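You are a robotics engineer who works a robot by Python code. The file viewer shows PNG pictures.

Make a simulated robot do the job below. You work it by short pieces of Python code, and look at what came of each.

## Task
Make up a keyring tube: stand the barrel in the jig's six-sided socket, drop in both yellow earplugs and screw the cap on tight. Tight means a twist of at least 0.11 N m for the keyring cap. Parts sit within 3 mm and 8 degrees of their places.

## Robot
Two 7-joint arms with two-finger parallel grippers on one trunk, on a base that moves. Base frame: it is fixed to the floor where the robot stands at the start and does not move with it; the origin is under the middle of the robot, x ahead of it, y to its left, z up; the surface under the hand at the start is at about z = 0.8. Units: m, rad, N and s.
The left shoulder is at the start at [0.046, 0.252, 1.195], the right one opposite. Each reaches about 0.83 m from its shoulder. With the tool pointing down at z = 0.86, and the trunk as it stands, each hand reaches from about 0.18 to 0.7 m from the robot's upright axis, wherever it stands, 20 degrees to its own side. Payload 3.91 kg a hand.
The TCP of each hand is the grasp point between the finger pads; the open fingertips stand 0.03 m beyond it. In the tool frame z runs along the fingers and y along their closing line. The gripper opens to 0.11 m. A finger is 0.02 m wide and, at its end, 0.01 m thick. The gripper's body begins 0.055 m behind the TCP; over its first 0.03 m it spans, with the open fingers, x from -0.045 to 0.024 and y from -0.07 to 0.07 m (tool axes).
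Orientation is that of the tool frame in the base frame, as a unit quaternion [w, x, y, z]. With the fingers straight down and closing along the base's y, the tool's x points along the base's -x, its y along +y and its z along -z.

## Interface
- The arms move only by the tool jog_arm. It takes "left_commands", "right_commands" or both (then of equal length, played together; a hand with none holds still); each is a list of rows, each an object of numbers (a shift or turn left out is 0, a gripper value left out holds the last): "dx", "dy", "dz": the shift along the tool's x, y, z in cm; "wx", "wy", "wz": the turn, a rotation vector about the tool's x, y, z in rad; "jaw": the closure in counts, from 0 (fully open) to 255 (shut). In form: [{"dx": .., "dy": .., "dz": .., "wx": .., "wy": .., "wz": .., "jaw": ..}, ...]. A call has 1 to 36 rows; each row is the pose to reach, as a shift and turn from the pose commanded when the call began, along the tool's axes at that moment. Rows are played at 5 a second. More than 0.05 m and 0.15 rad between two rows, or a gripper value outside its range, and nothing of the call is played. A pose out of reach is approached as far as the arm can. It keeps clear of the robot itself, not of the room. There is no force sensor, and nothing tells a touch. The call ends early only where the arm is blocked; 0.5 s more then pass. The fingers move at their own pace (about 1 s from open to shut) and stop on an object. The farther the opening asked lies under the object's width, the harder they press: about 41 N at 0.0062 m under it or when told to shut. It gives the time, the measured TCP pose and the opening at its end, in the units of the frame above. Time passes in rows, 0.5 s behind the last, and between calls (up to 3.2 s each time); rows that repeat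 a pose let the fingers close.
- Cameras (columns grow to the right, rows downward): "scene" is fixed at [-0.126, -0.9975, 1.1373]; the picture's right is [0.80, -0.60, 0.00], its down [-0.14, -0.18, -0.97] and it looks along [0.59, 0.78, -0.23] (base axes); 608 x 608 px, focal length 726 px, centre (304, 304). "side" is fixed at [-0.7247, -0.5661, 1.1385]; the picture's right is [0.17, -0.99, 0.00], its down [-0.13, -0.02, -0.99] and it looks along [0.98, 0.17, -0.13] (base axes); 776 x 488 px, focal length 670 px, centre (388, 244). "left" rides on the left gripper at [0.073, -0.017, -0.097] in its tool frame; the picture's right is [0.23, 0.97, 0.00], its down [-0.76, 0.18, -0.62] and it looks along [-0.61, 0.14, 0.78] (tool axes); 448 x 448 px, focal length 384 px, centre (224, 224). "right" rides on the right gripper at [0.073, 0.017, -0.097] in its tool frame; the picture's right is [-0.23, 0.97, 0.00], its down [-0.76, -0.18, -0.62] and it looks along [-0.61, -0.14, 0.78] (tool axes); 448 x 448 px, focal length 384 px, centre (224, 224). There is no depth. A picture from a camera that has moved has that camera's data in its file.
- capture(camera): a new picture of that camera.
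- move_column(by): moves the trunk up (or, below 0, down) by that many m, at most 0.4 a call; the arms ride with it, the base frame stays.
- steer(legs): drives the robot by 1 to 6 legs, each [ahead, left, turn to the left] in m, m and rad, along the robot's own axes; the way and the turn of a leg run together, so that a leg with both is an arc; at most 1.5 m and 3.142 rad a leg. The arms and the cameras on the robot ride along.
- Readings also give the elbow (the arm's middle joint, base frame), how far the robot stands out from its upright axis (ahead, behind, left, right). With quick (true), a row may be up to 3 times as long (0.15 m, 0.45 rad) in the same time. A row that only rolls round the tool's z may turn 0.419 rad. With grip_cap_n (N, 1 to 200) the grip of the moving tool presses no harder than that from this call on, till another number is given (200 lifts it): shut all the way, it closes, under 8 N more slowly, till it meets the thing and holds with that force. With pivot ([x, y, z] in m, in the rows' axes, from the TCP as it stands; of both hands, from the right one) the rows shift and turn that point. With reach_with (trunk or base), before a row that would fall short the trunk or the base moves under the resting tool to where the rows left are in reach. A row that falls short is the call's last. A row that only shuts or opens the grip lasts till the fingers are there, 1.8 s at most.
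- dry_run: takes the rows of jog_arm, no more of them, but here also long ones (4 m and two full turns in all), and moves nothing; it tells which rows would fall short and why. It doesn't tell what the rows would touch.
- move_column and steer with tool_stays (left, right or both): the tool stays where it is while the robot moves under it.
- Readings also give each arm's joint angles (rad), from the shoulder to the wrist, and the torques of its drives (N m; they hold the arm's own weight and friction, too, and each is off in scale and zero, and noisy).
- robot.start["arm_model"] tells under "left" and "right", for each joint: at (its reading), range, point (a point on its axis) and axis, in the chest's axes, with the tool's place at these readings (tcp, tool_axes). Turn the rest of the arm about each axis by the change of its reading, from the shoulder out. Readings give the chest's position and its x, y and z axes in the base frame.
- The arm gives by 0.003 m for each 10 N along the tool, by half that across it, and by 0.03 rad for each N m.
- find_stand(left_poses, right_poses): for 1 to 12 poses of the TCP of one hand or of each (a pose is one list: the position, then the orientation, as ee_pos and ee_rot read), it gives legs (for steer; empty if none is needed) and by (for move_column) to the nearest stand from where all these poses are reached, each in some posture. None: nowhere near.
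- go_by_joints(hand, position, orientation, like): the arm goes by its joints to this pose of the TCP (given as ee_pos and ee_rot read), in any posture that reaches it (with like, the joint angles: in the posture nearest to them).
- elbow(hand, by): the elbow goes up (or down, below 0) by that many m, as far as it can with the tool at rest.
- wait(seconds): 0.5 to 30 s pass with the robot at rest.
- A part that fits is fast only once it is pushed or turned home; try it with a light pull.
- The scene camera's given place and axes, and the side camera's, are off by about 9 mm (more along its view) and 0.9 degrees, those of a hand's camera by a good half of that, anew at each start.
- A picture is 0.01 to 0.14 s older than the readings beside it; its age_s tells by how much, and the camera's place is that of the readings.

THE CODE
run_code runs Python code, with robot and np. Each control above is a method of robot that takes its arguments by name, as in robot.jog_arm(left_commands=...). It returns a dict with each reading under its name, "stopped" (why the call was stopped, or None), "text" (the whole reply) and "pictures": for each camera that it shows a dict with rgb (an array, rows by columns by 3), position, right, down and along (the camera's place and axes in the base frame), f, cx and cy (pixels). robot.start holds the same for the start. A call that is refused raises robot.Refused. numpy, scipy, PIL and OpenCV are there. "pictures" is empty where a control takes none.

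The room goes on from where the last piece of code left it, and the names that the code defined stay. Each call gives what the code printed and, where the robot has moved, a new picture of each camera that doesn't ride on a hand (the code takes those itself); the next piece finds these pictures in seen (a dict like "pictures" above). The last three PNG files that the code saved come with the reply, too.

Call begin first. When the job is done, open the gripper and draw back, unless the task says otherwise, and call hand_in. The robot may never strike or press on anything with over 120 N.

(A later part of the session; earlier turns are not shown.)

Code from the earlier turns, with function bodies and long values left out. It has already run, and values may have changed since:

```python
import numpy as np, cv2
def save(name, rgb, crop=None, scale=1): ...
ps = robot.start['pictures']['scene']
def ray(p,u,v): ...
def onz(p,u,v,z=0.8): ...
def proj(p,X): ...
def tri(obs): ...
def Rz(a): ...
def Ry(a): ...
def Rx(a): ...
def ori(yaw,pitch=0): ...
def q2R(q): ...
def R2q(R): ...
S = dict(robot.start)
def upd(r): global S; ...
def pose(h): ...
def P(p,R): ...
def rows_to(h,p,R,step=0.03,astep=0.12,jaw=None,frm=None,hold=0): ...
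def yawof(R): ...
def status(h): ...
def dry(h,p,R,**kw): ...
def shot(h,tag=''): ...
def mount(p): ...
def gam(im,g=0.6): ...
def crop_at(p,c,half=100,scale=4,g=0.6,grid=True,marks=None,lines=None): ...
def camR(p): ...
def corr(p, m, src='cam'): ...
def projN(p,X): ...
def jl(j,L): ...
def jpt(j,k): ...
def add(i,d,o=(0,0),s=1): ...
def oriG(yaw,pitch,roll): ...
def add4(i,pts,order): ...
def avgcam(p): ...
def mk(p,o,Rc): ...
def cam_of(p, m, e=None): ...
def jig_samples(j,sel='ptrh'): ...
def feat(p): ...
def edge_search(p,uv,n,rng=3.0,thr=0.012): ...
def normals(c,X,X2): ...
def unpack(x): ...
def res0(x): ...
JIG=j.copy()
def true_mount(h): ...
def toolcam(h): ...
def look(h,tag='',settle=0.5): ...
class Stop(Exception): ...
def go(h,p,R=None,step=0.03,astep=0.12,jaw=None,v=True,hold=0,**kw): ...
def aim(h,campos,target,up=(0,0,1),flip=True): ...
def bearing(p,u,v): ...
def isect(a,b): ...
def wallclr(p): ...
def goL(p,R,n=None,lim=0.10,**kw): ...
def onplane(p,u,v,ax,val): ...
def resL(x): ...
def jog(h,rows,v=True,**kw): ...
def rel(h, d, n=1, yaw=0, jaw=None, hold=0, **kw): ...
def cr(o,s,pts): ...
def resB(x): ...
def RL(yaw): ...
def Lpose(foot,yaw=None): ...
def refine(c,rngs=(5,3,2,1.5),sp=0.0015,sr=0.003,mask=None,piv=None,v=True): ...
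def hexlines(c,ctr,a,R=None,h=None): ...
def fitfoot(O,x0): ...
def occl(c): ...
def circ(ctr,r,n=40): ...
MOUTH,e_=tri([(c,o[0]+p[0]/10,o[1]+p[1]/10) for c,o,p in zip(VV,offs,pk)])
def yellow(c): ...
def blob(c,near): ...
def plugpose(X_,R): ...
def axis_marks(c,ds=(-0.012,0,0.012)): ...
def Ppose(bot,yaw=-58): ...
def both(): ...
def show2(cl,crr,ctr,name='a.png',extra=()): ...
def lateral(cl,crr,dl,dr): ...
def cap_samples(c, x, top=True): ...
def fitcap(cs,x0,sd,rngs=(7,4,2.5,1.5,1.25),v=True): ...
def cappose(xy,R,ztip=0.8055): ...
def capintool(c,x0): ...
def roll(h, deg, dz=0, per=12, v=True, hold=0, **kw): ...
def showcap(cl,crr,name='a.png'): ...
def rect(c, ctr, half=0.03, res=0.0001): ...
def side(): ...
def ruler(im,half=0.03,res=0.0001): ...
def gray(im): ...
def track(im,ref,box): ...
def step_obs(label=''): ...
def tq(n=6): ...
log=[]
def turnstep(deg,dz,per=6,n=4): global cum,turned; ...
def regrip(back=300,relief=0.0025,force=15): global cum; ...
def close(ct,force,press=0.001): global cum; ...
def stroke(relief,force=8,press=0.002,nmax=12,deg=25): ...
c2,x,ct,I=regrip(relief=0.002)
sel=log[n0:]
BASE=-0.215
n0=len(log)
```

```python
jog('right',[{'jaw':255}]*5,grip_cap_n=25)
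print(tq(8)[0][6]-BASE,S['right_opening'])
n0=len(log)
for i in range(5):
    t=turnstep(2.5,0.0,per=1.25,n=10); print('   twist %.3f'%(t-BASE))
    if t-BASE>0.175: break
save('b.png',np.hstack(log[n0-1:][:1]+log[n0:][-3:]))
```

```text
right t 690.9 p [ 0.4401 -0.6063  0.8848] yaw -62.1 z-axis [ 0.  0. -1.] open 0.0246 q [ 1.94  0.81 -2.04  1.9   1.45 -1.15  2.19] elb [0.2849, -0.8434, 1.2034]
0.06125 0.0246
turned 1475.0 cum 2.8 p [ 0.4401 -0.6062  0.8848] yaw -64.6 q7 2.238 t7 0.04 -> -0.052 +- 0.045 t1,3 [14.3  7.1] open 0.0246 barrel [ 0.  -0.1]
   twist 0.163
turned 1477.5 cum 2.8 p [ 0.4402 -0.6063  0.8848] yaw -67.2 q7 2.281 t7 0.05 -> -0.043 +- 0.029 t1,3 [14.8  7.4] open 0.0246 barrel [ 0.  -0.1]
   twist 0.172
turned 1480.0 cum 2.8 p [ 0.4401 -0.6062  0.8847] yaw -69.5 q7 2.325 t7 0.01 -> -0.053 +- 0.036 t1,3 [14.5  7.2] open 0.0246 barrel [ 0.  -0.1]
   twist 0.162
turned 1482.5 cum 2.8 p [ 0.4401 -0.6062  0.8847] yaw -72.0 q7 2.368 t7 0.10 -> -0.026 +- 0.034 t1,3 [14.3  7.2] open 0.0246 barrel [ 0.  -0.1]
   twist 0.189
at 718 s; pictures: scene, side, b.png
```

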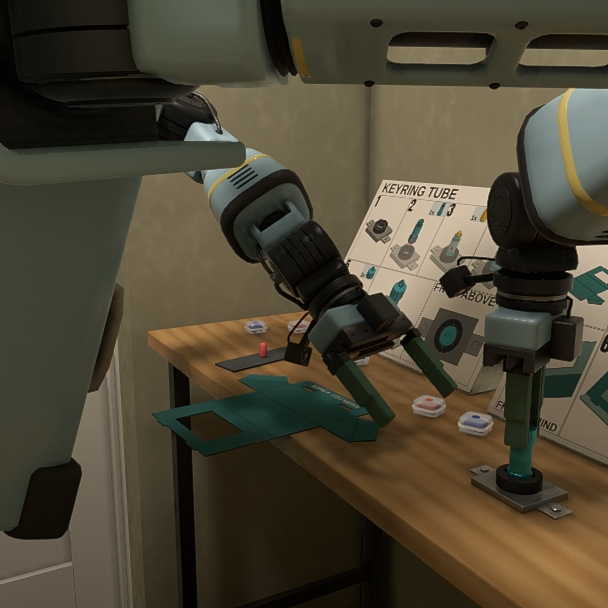

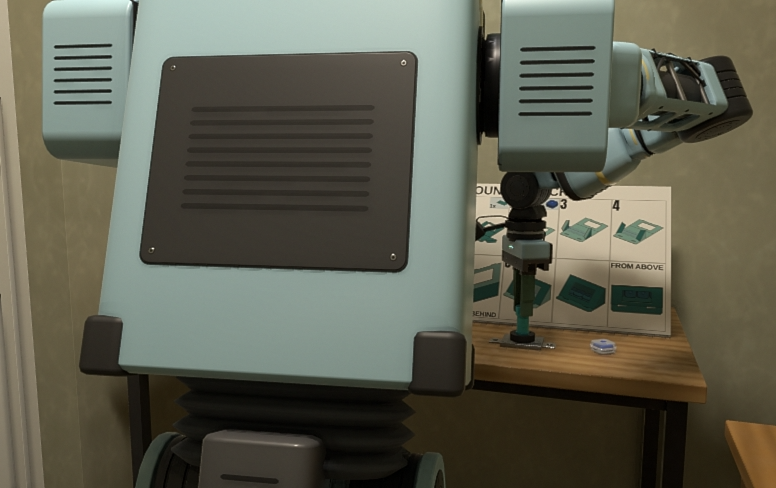

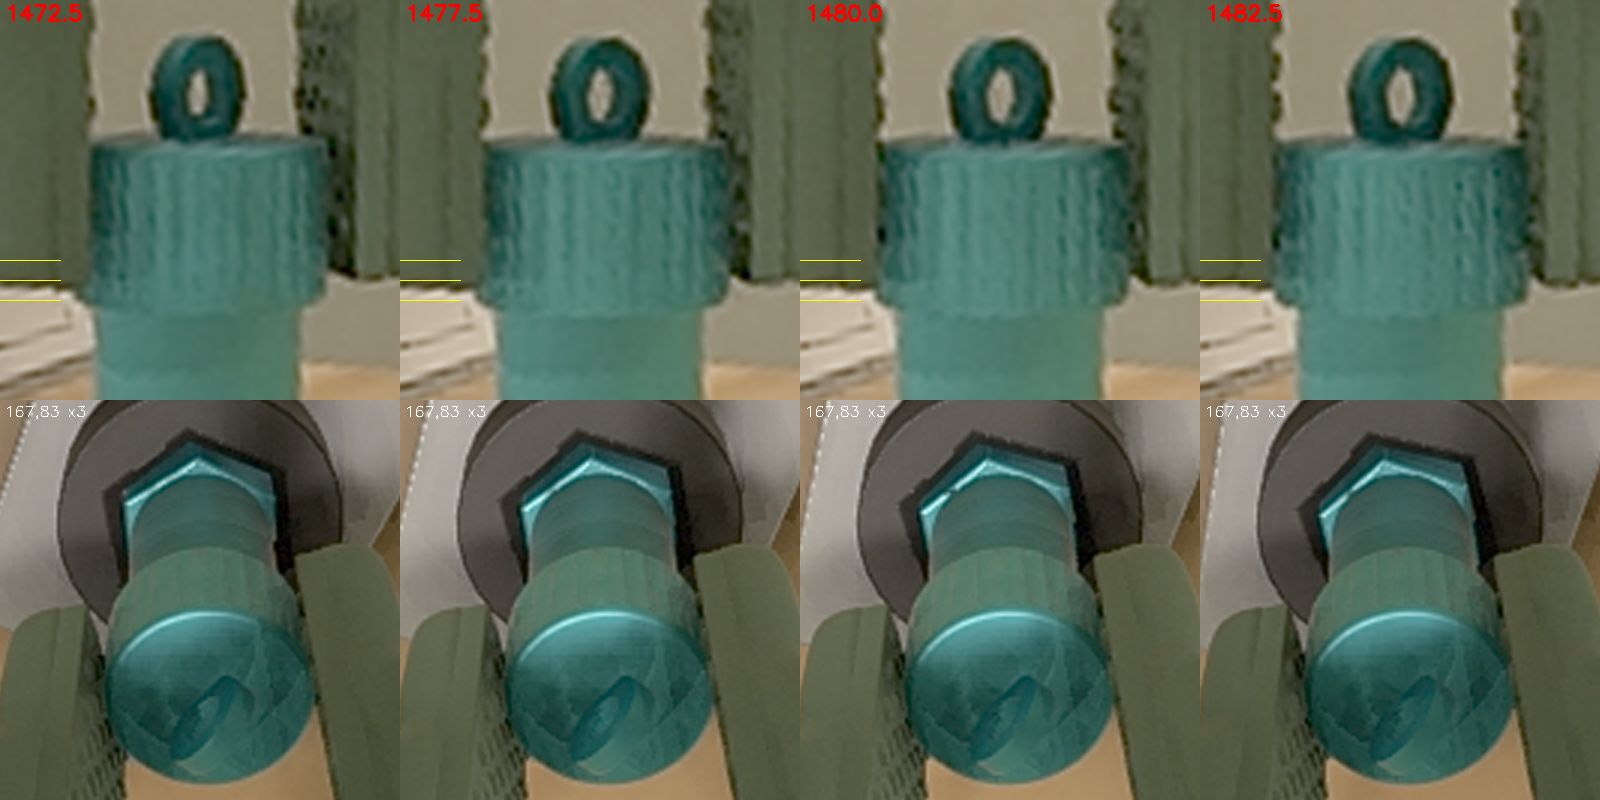

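```python
def topview(c,z,half=0.022,res=0.00005):
    n=int(2*half/res); s=(np.arange(n)+0.5)*res-half; A_,B_=np.meshgrid(s,s)
    X=jl(JIG,np.stack([-B_.ravel(),-A_.ravel(),np.full(n*n,z)],-1))
    uv=projN(c,X).reshape(n,n,2).astype(np.float32)-0.5
    im=cv2.remap(gam(c['rgb'],0.55),uv[...,0],uv[...,1],cv2.INTER_CUBIC)
    for k in range(6):
        for da,col in((0,(255,255,0)),(-8,(255,0,0))):
            a=np.radians(60*k+da); f=lambda r:(int(n/2-r*np.sin(a)/res),int(n/2-r*np.cos(a)/res))
            cv2.line(im,f(0.0130),f(0.0150),col,1)
    return im
c=look('right'); c2=refine(c,mask=occl(c),sp=0.001,sr=0.002)
save('a.png',topview(c2,0.8221))
```

```text
refine [-0.0005  0.0002  0.0009  0.      0.0006 -0.0007] inl 71 / 86
at 719 s; pictures: scene, side, a.png
```

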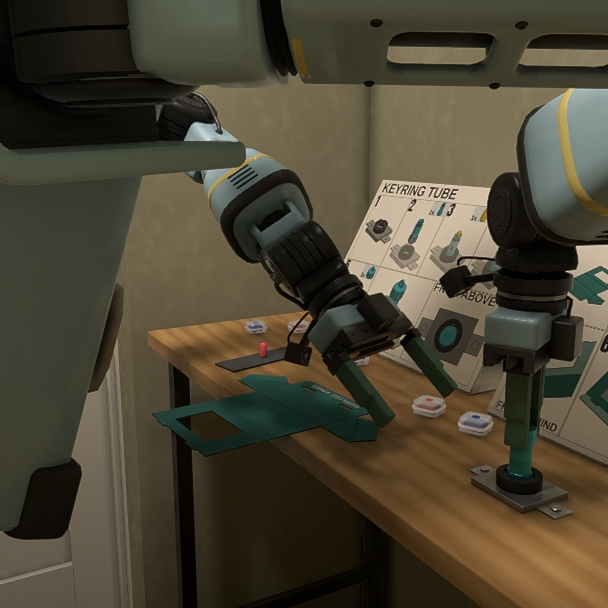

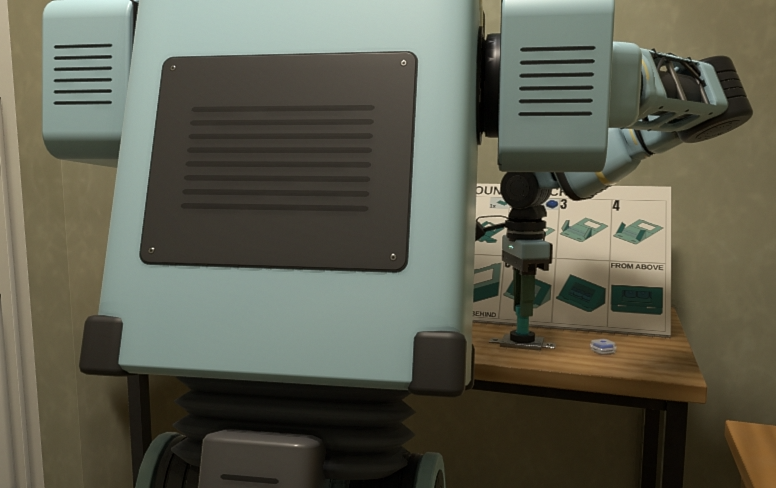

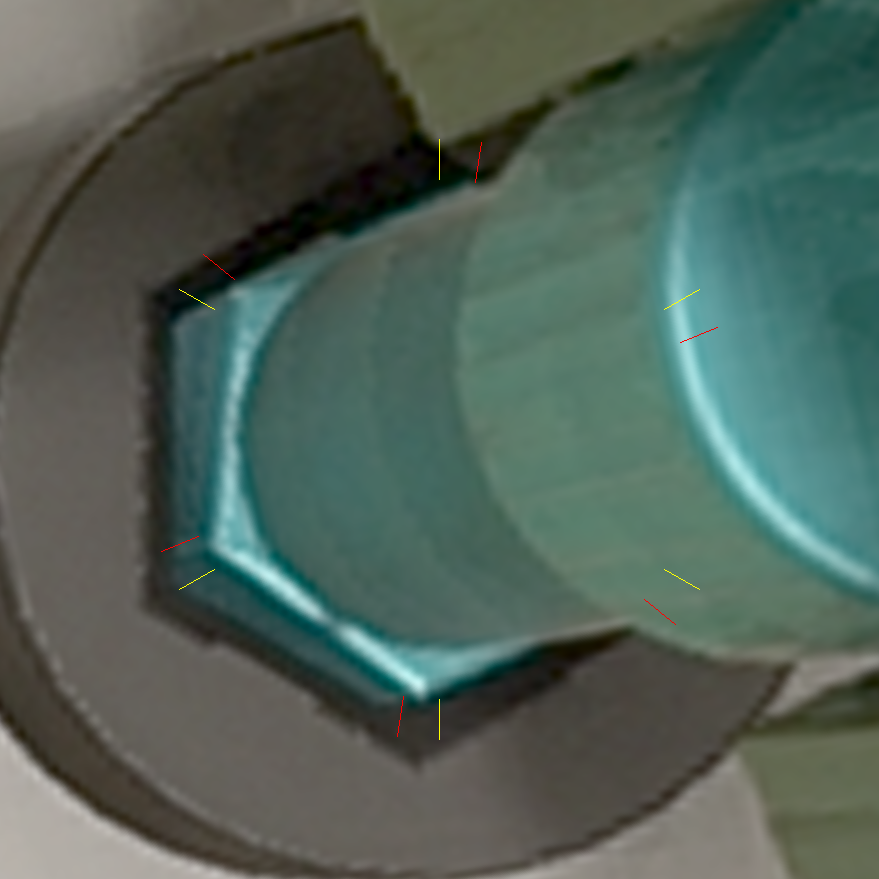

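```python
roll('right',-4,per=1.0)
print('twist after easing',tq(10)[0][6]-BASE)
jog('right',[{'jaw':190},{'jaw':175},{'jaw':160},{'jaw':140},{'jaw':120},{'jaw':120}])
assert S['right_opening']>0.04
rel('right',[0,0,0.07],n=8)
jog('right',[{'jaw':0}]*2,grip_cap_n=200)
go('right',[0.40,-0.64,0.96],ori(10,0),step=0.02)
c=look('right'); c2=refine(c,mask=occl(c),sp=0.001,sr=0.002)
cl=look('left',settle=0); cl2=refine(cl,mask=occl(cl),sp=0.001,sr=0.002)
save('a.png',np.hstack([ruler(rect(cl2,MOUTH-[0,0,0.018],half=0.044),half=0.044),topview(c2,0.8221)]))
save('b.png',gam(c['rgb'])[::-1,::-1].copy(),scale=2)
```

```text
right t 719.8 p [ 0.4401 -0.606   0.8847] yaw -68.7 z-axis [ 0.0005 -0.0028 -1.    ] open 0.0246 q [ 1.94  0.81 -2.05  1.9   1.45 -1.14  2.31] elb [0.2906, -0.8474, 1.2055]
twist after easing -0.006000000000000005
right t 726.4 p [ 0.4402 -0.606   0.8846] yaw -68.7 z-axis [ 0.0005 -0.0028 -1.    ] open 0.0578 q [ 1.94  0.81 -2.05  1.9   1.45 -1.14  2.31] elb [0.2906, -0.8474, 1.2055]
right t 728.4 p [ 0.4385 -0.6062  0.954 ] yaw -68.7 z-axis [ 0.0022 -0.0039 -1.    ] open 0.0578 q [ 2.08  0.85 -1.99  1.97  1.57 -1.26  2.29] elb [0.2789, -0.8534, 1.235]
right t 729.3 p [ 0.4385 -0.6063  0.9539] yaw -68.7 z-axis [ 0.0022 -0.0039 -1.    ] open 0.1099 q [ 2.08  0.85 -1.99  1.97  1.57 -1.26  2.29] elb [0.2789, -0.8534, 1.235]
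right t 732.2 p [ 0.4001 -0.6415  0.9593] yaw 10.6 z-axis [-0.0004  0.004  -1.    ] open 0.1099 q [ 2.11  1.01 -2.03  2.12  1.54 -1.28  0.9 ] elb [0.2353, -0.8878, 1.2407]
refine [-0.0002 -0.0009  0.0014  0.0003 -0.0015 -0.0002] inl 112 / 127
refine [ 0.0005 -0.0007  0.0004  0.0013 -0.0006 -0.0007] inl 68 / 94
at 733 s; pictures: scene, side, a.png, b.png
```

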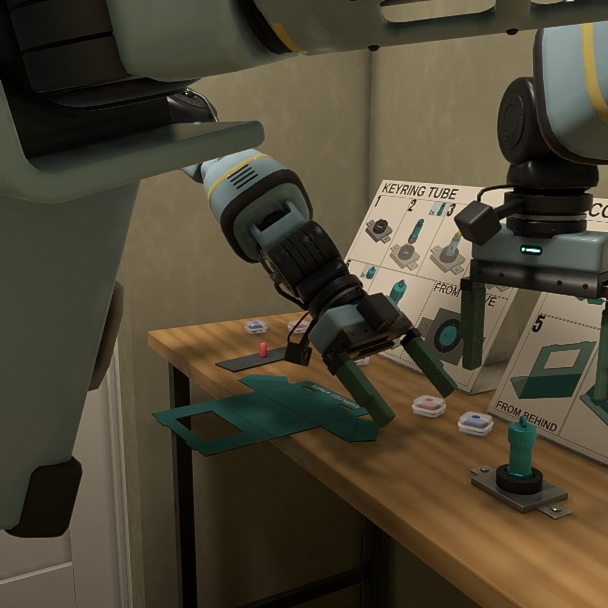

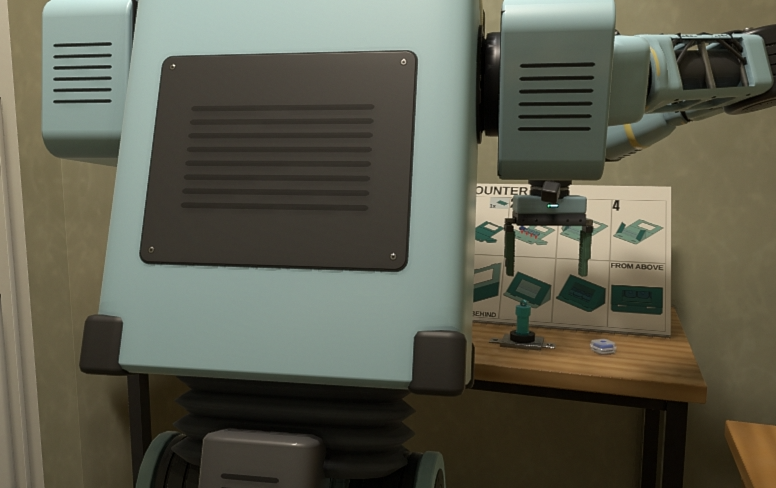

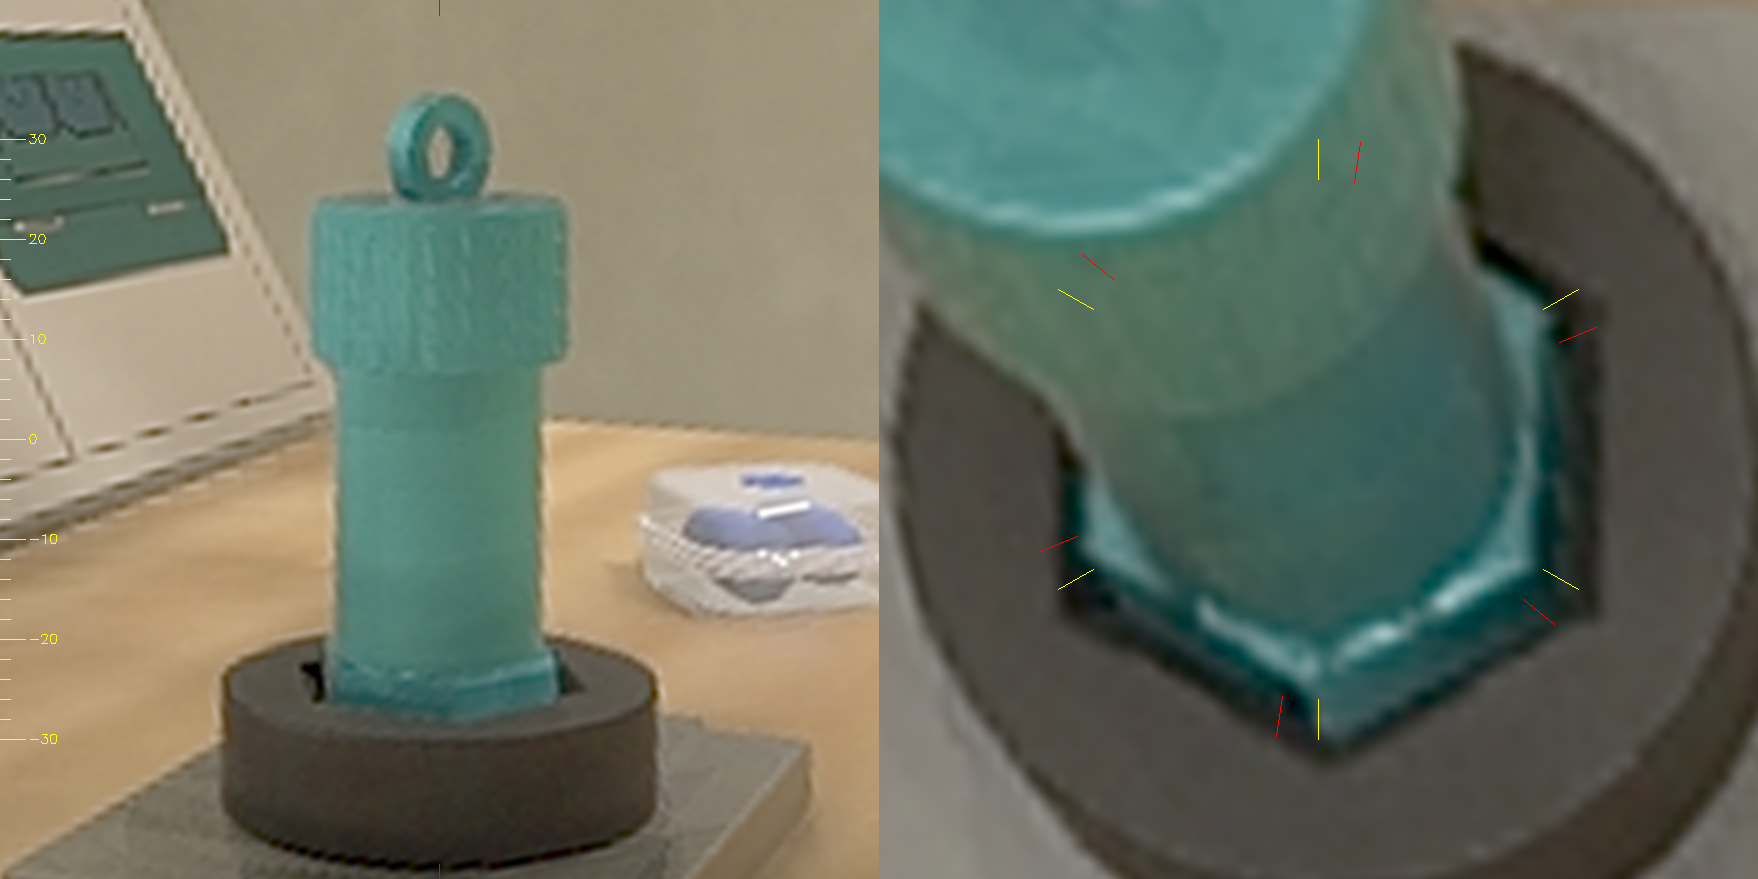

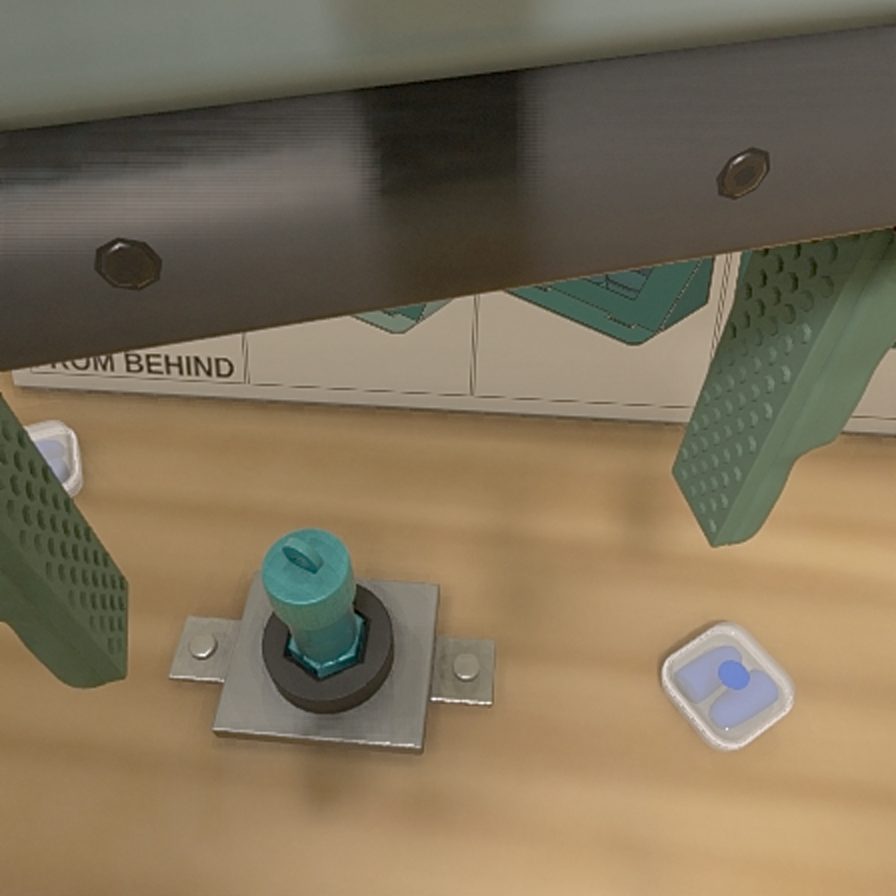

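```python
goL([0.41,-0.39,0.96],ori(-60,40))
goL([0.39,-0.26,1.06],ori(-25,15))
go('right',[0.37,-0.61,1.07],ori(0,0),step=0.02)
upd(robot.wait(seconds=2))
f=robot.capture(camera='scene')['pictures']['scene']
save('a.png',np.vstack([ps['rgb'][270:540,130:608],f['rgb'][270:540,130:608]]),scale=2.5)
print(S['left_opening'],S['right_opening'])
```

```text
elbow [0.358, -0.0219, 1.184] clear 0.277
left t 734.7 p [ 0.4095 -0.3898  0.9604] yaw -60.4 z-axis [ 0.3218 -0.5543 -0.7676] open 0.1101 q [ 2.    0.44 -2.    2.13 -2.34  0.71 -2.11] elb [0.3534, -0.0008, 1.2235]
  elbow [0.3534, -0.0008, 1.2235] clear 0.257
  elbow [0.3418, 0.0142, 1.2526] clear 0.245
  elbow [0.3326, 0.0291, 1.2811] clear 0.234
  elbow [0.3183, 0.0396, 1.3039] clear 0.229
left t 739.0 p [ 0.3886 -0.26    1.0617] yaw -24.9 z-axis [ 0.2354 -0.1109 -0.9656] open 0.1101 q [ 2.36  0.62 -1.93  2.25 -1.57  1.17 -1.97] elb [0.3006, 0.0566, 1.3256]
  elbow [0.3006, 0.0566, 1.3256] clear 0.222
right t 740.6 p [ 0.3715 -0.6105  1.0726] yaw -0.2 z-axis [-0.    -0.002 -1.   ] open 0.1099 q [ 2.32  0.99 -1.88  2.23  1.78 -1.48  1.19] elb [0.2293, -0.882, 1.2861]
0.1101 0.1099
at 743 s; pictures: scene, side, a.png
```

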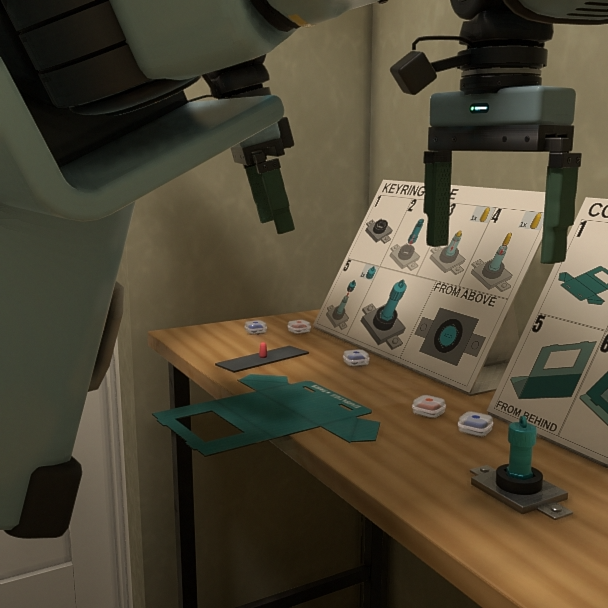

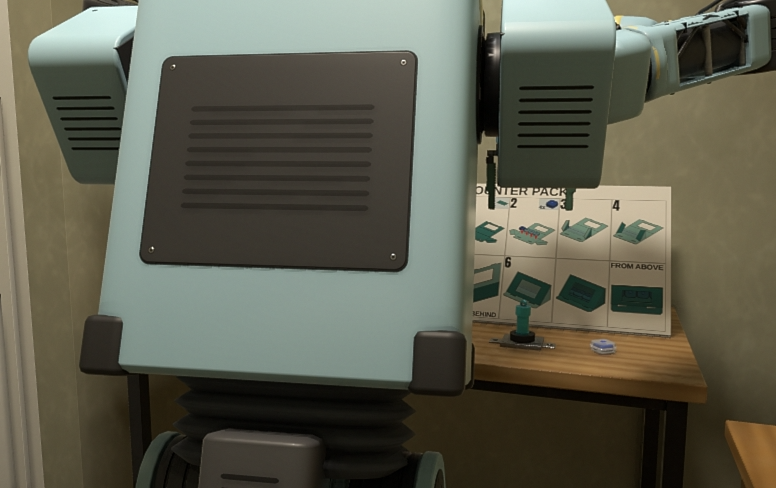

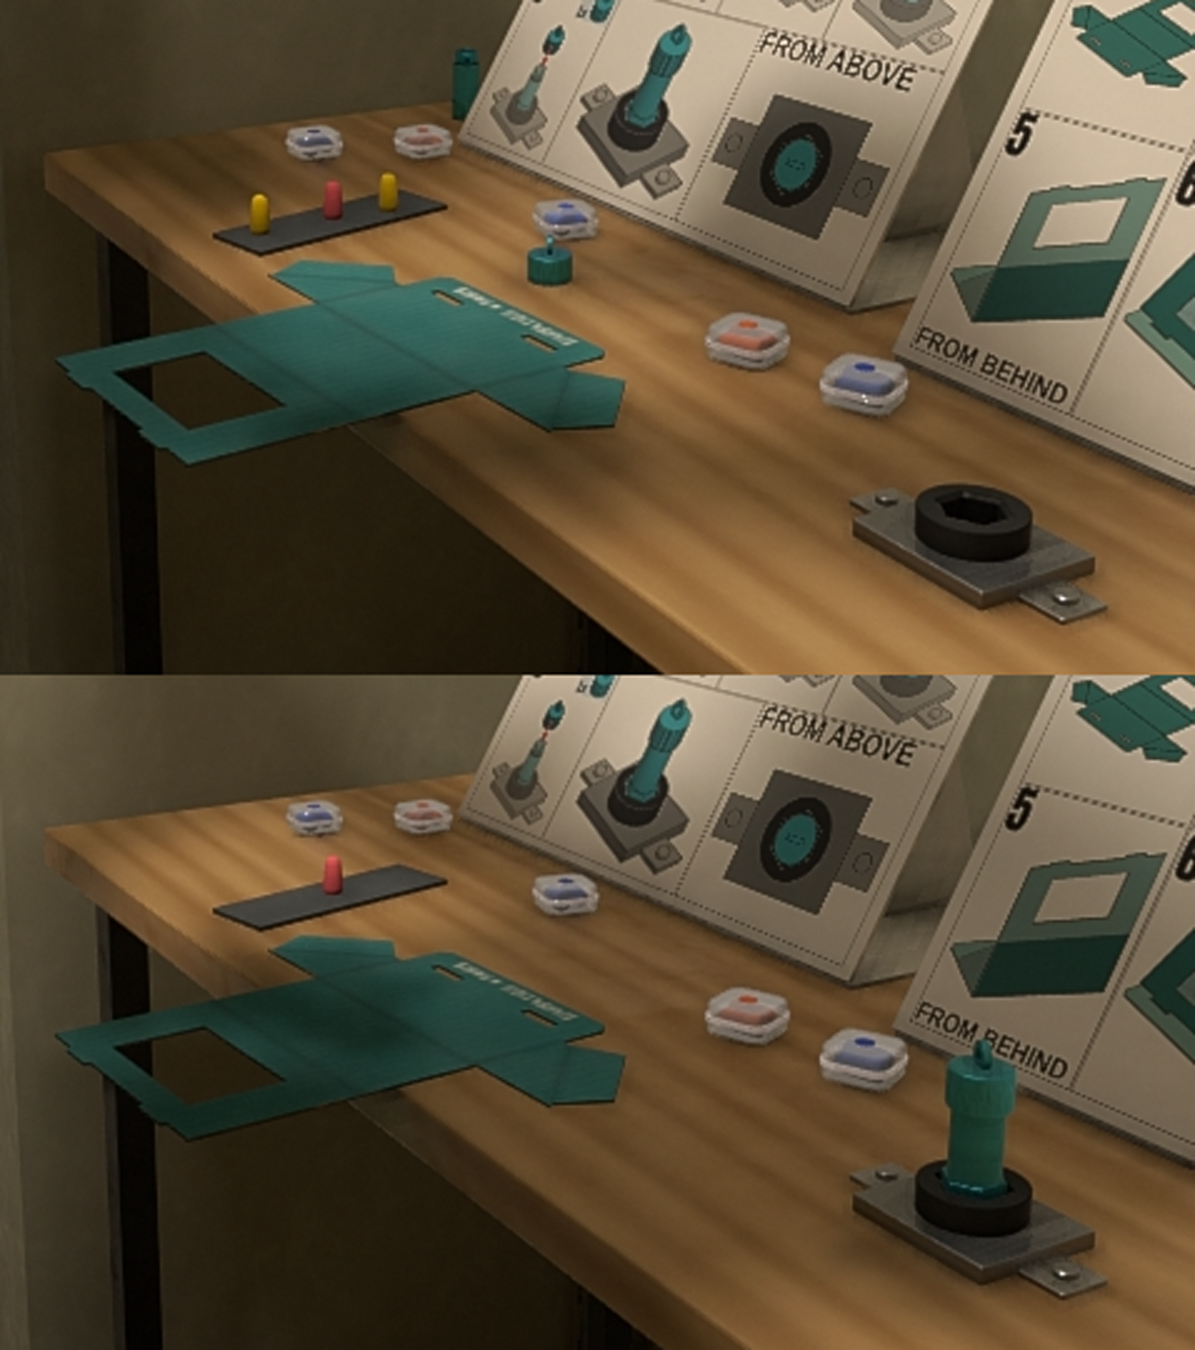

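Request:
hand_in()

```text
Handed in.
```

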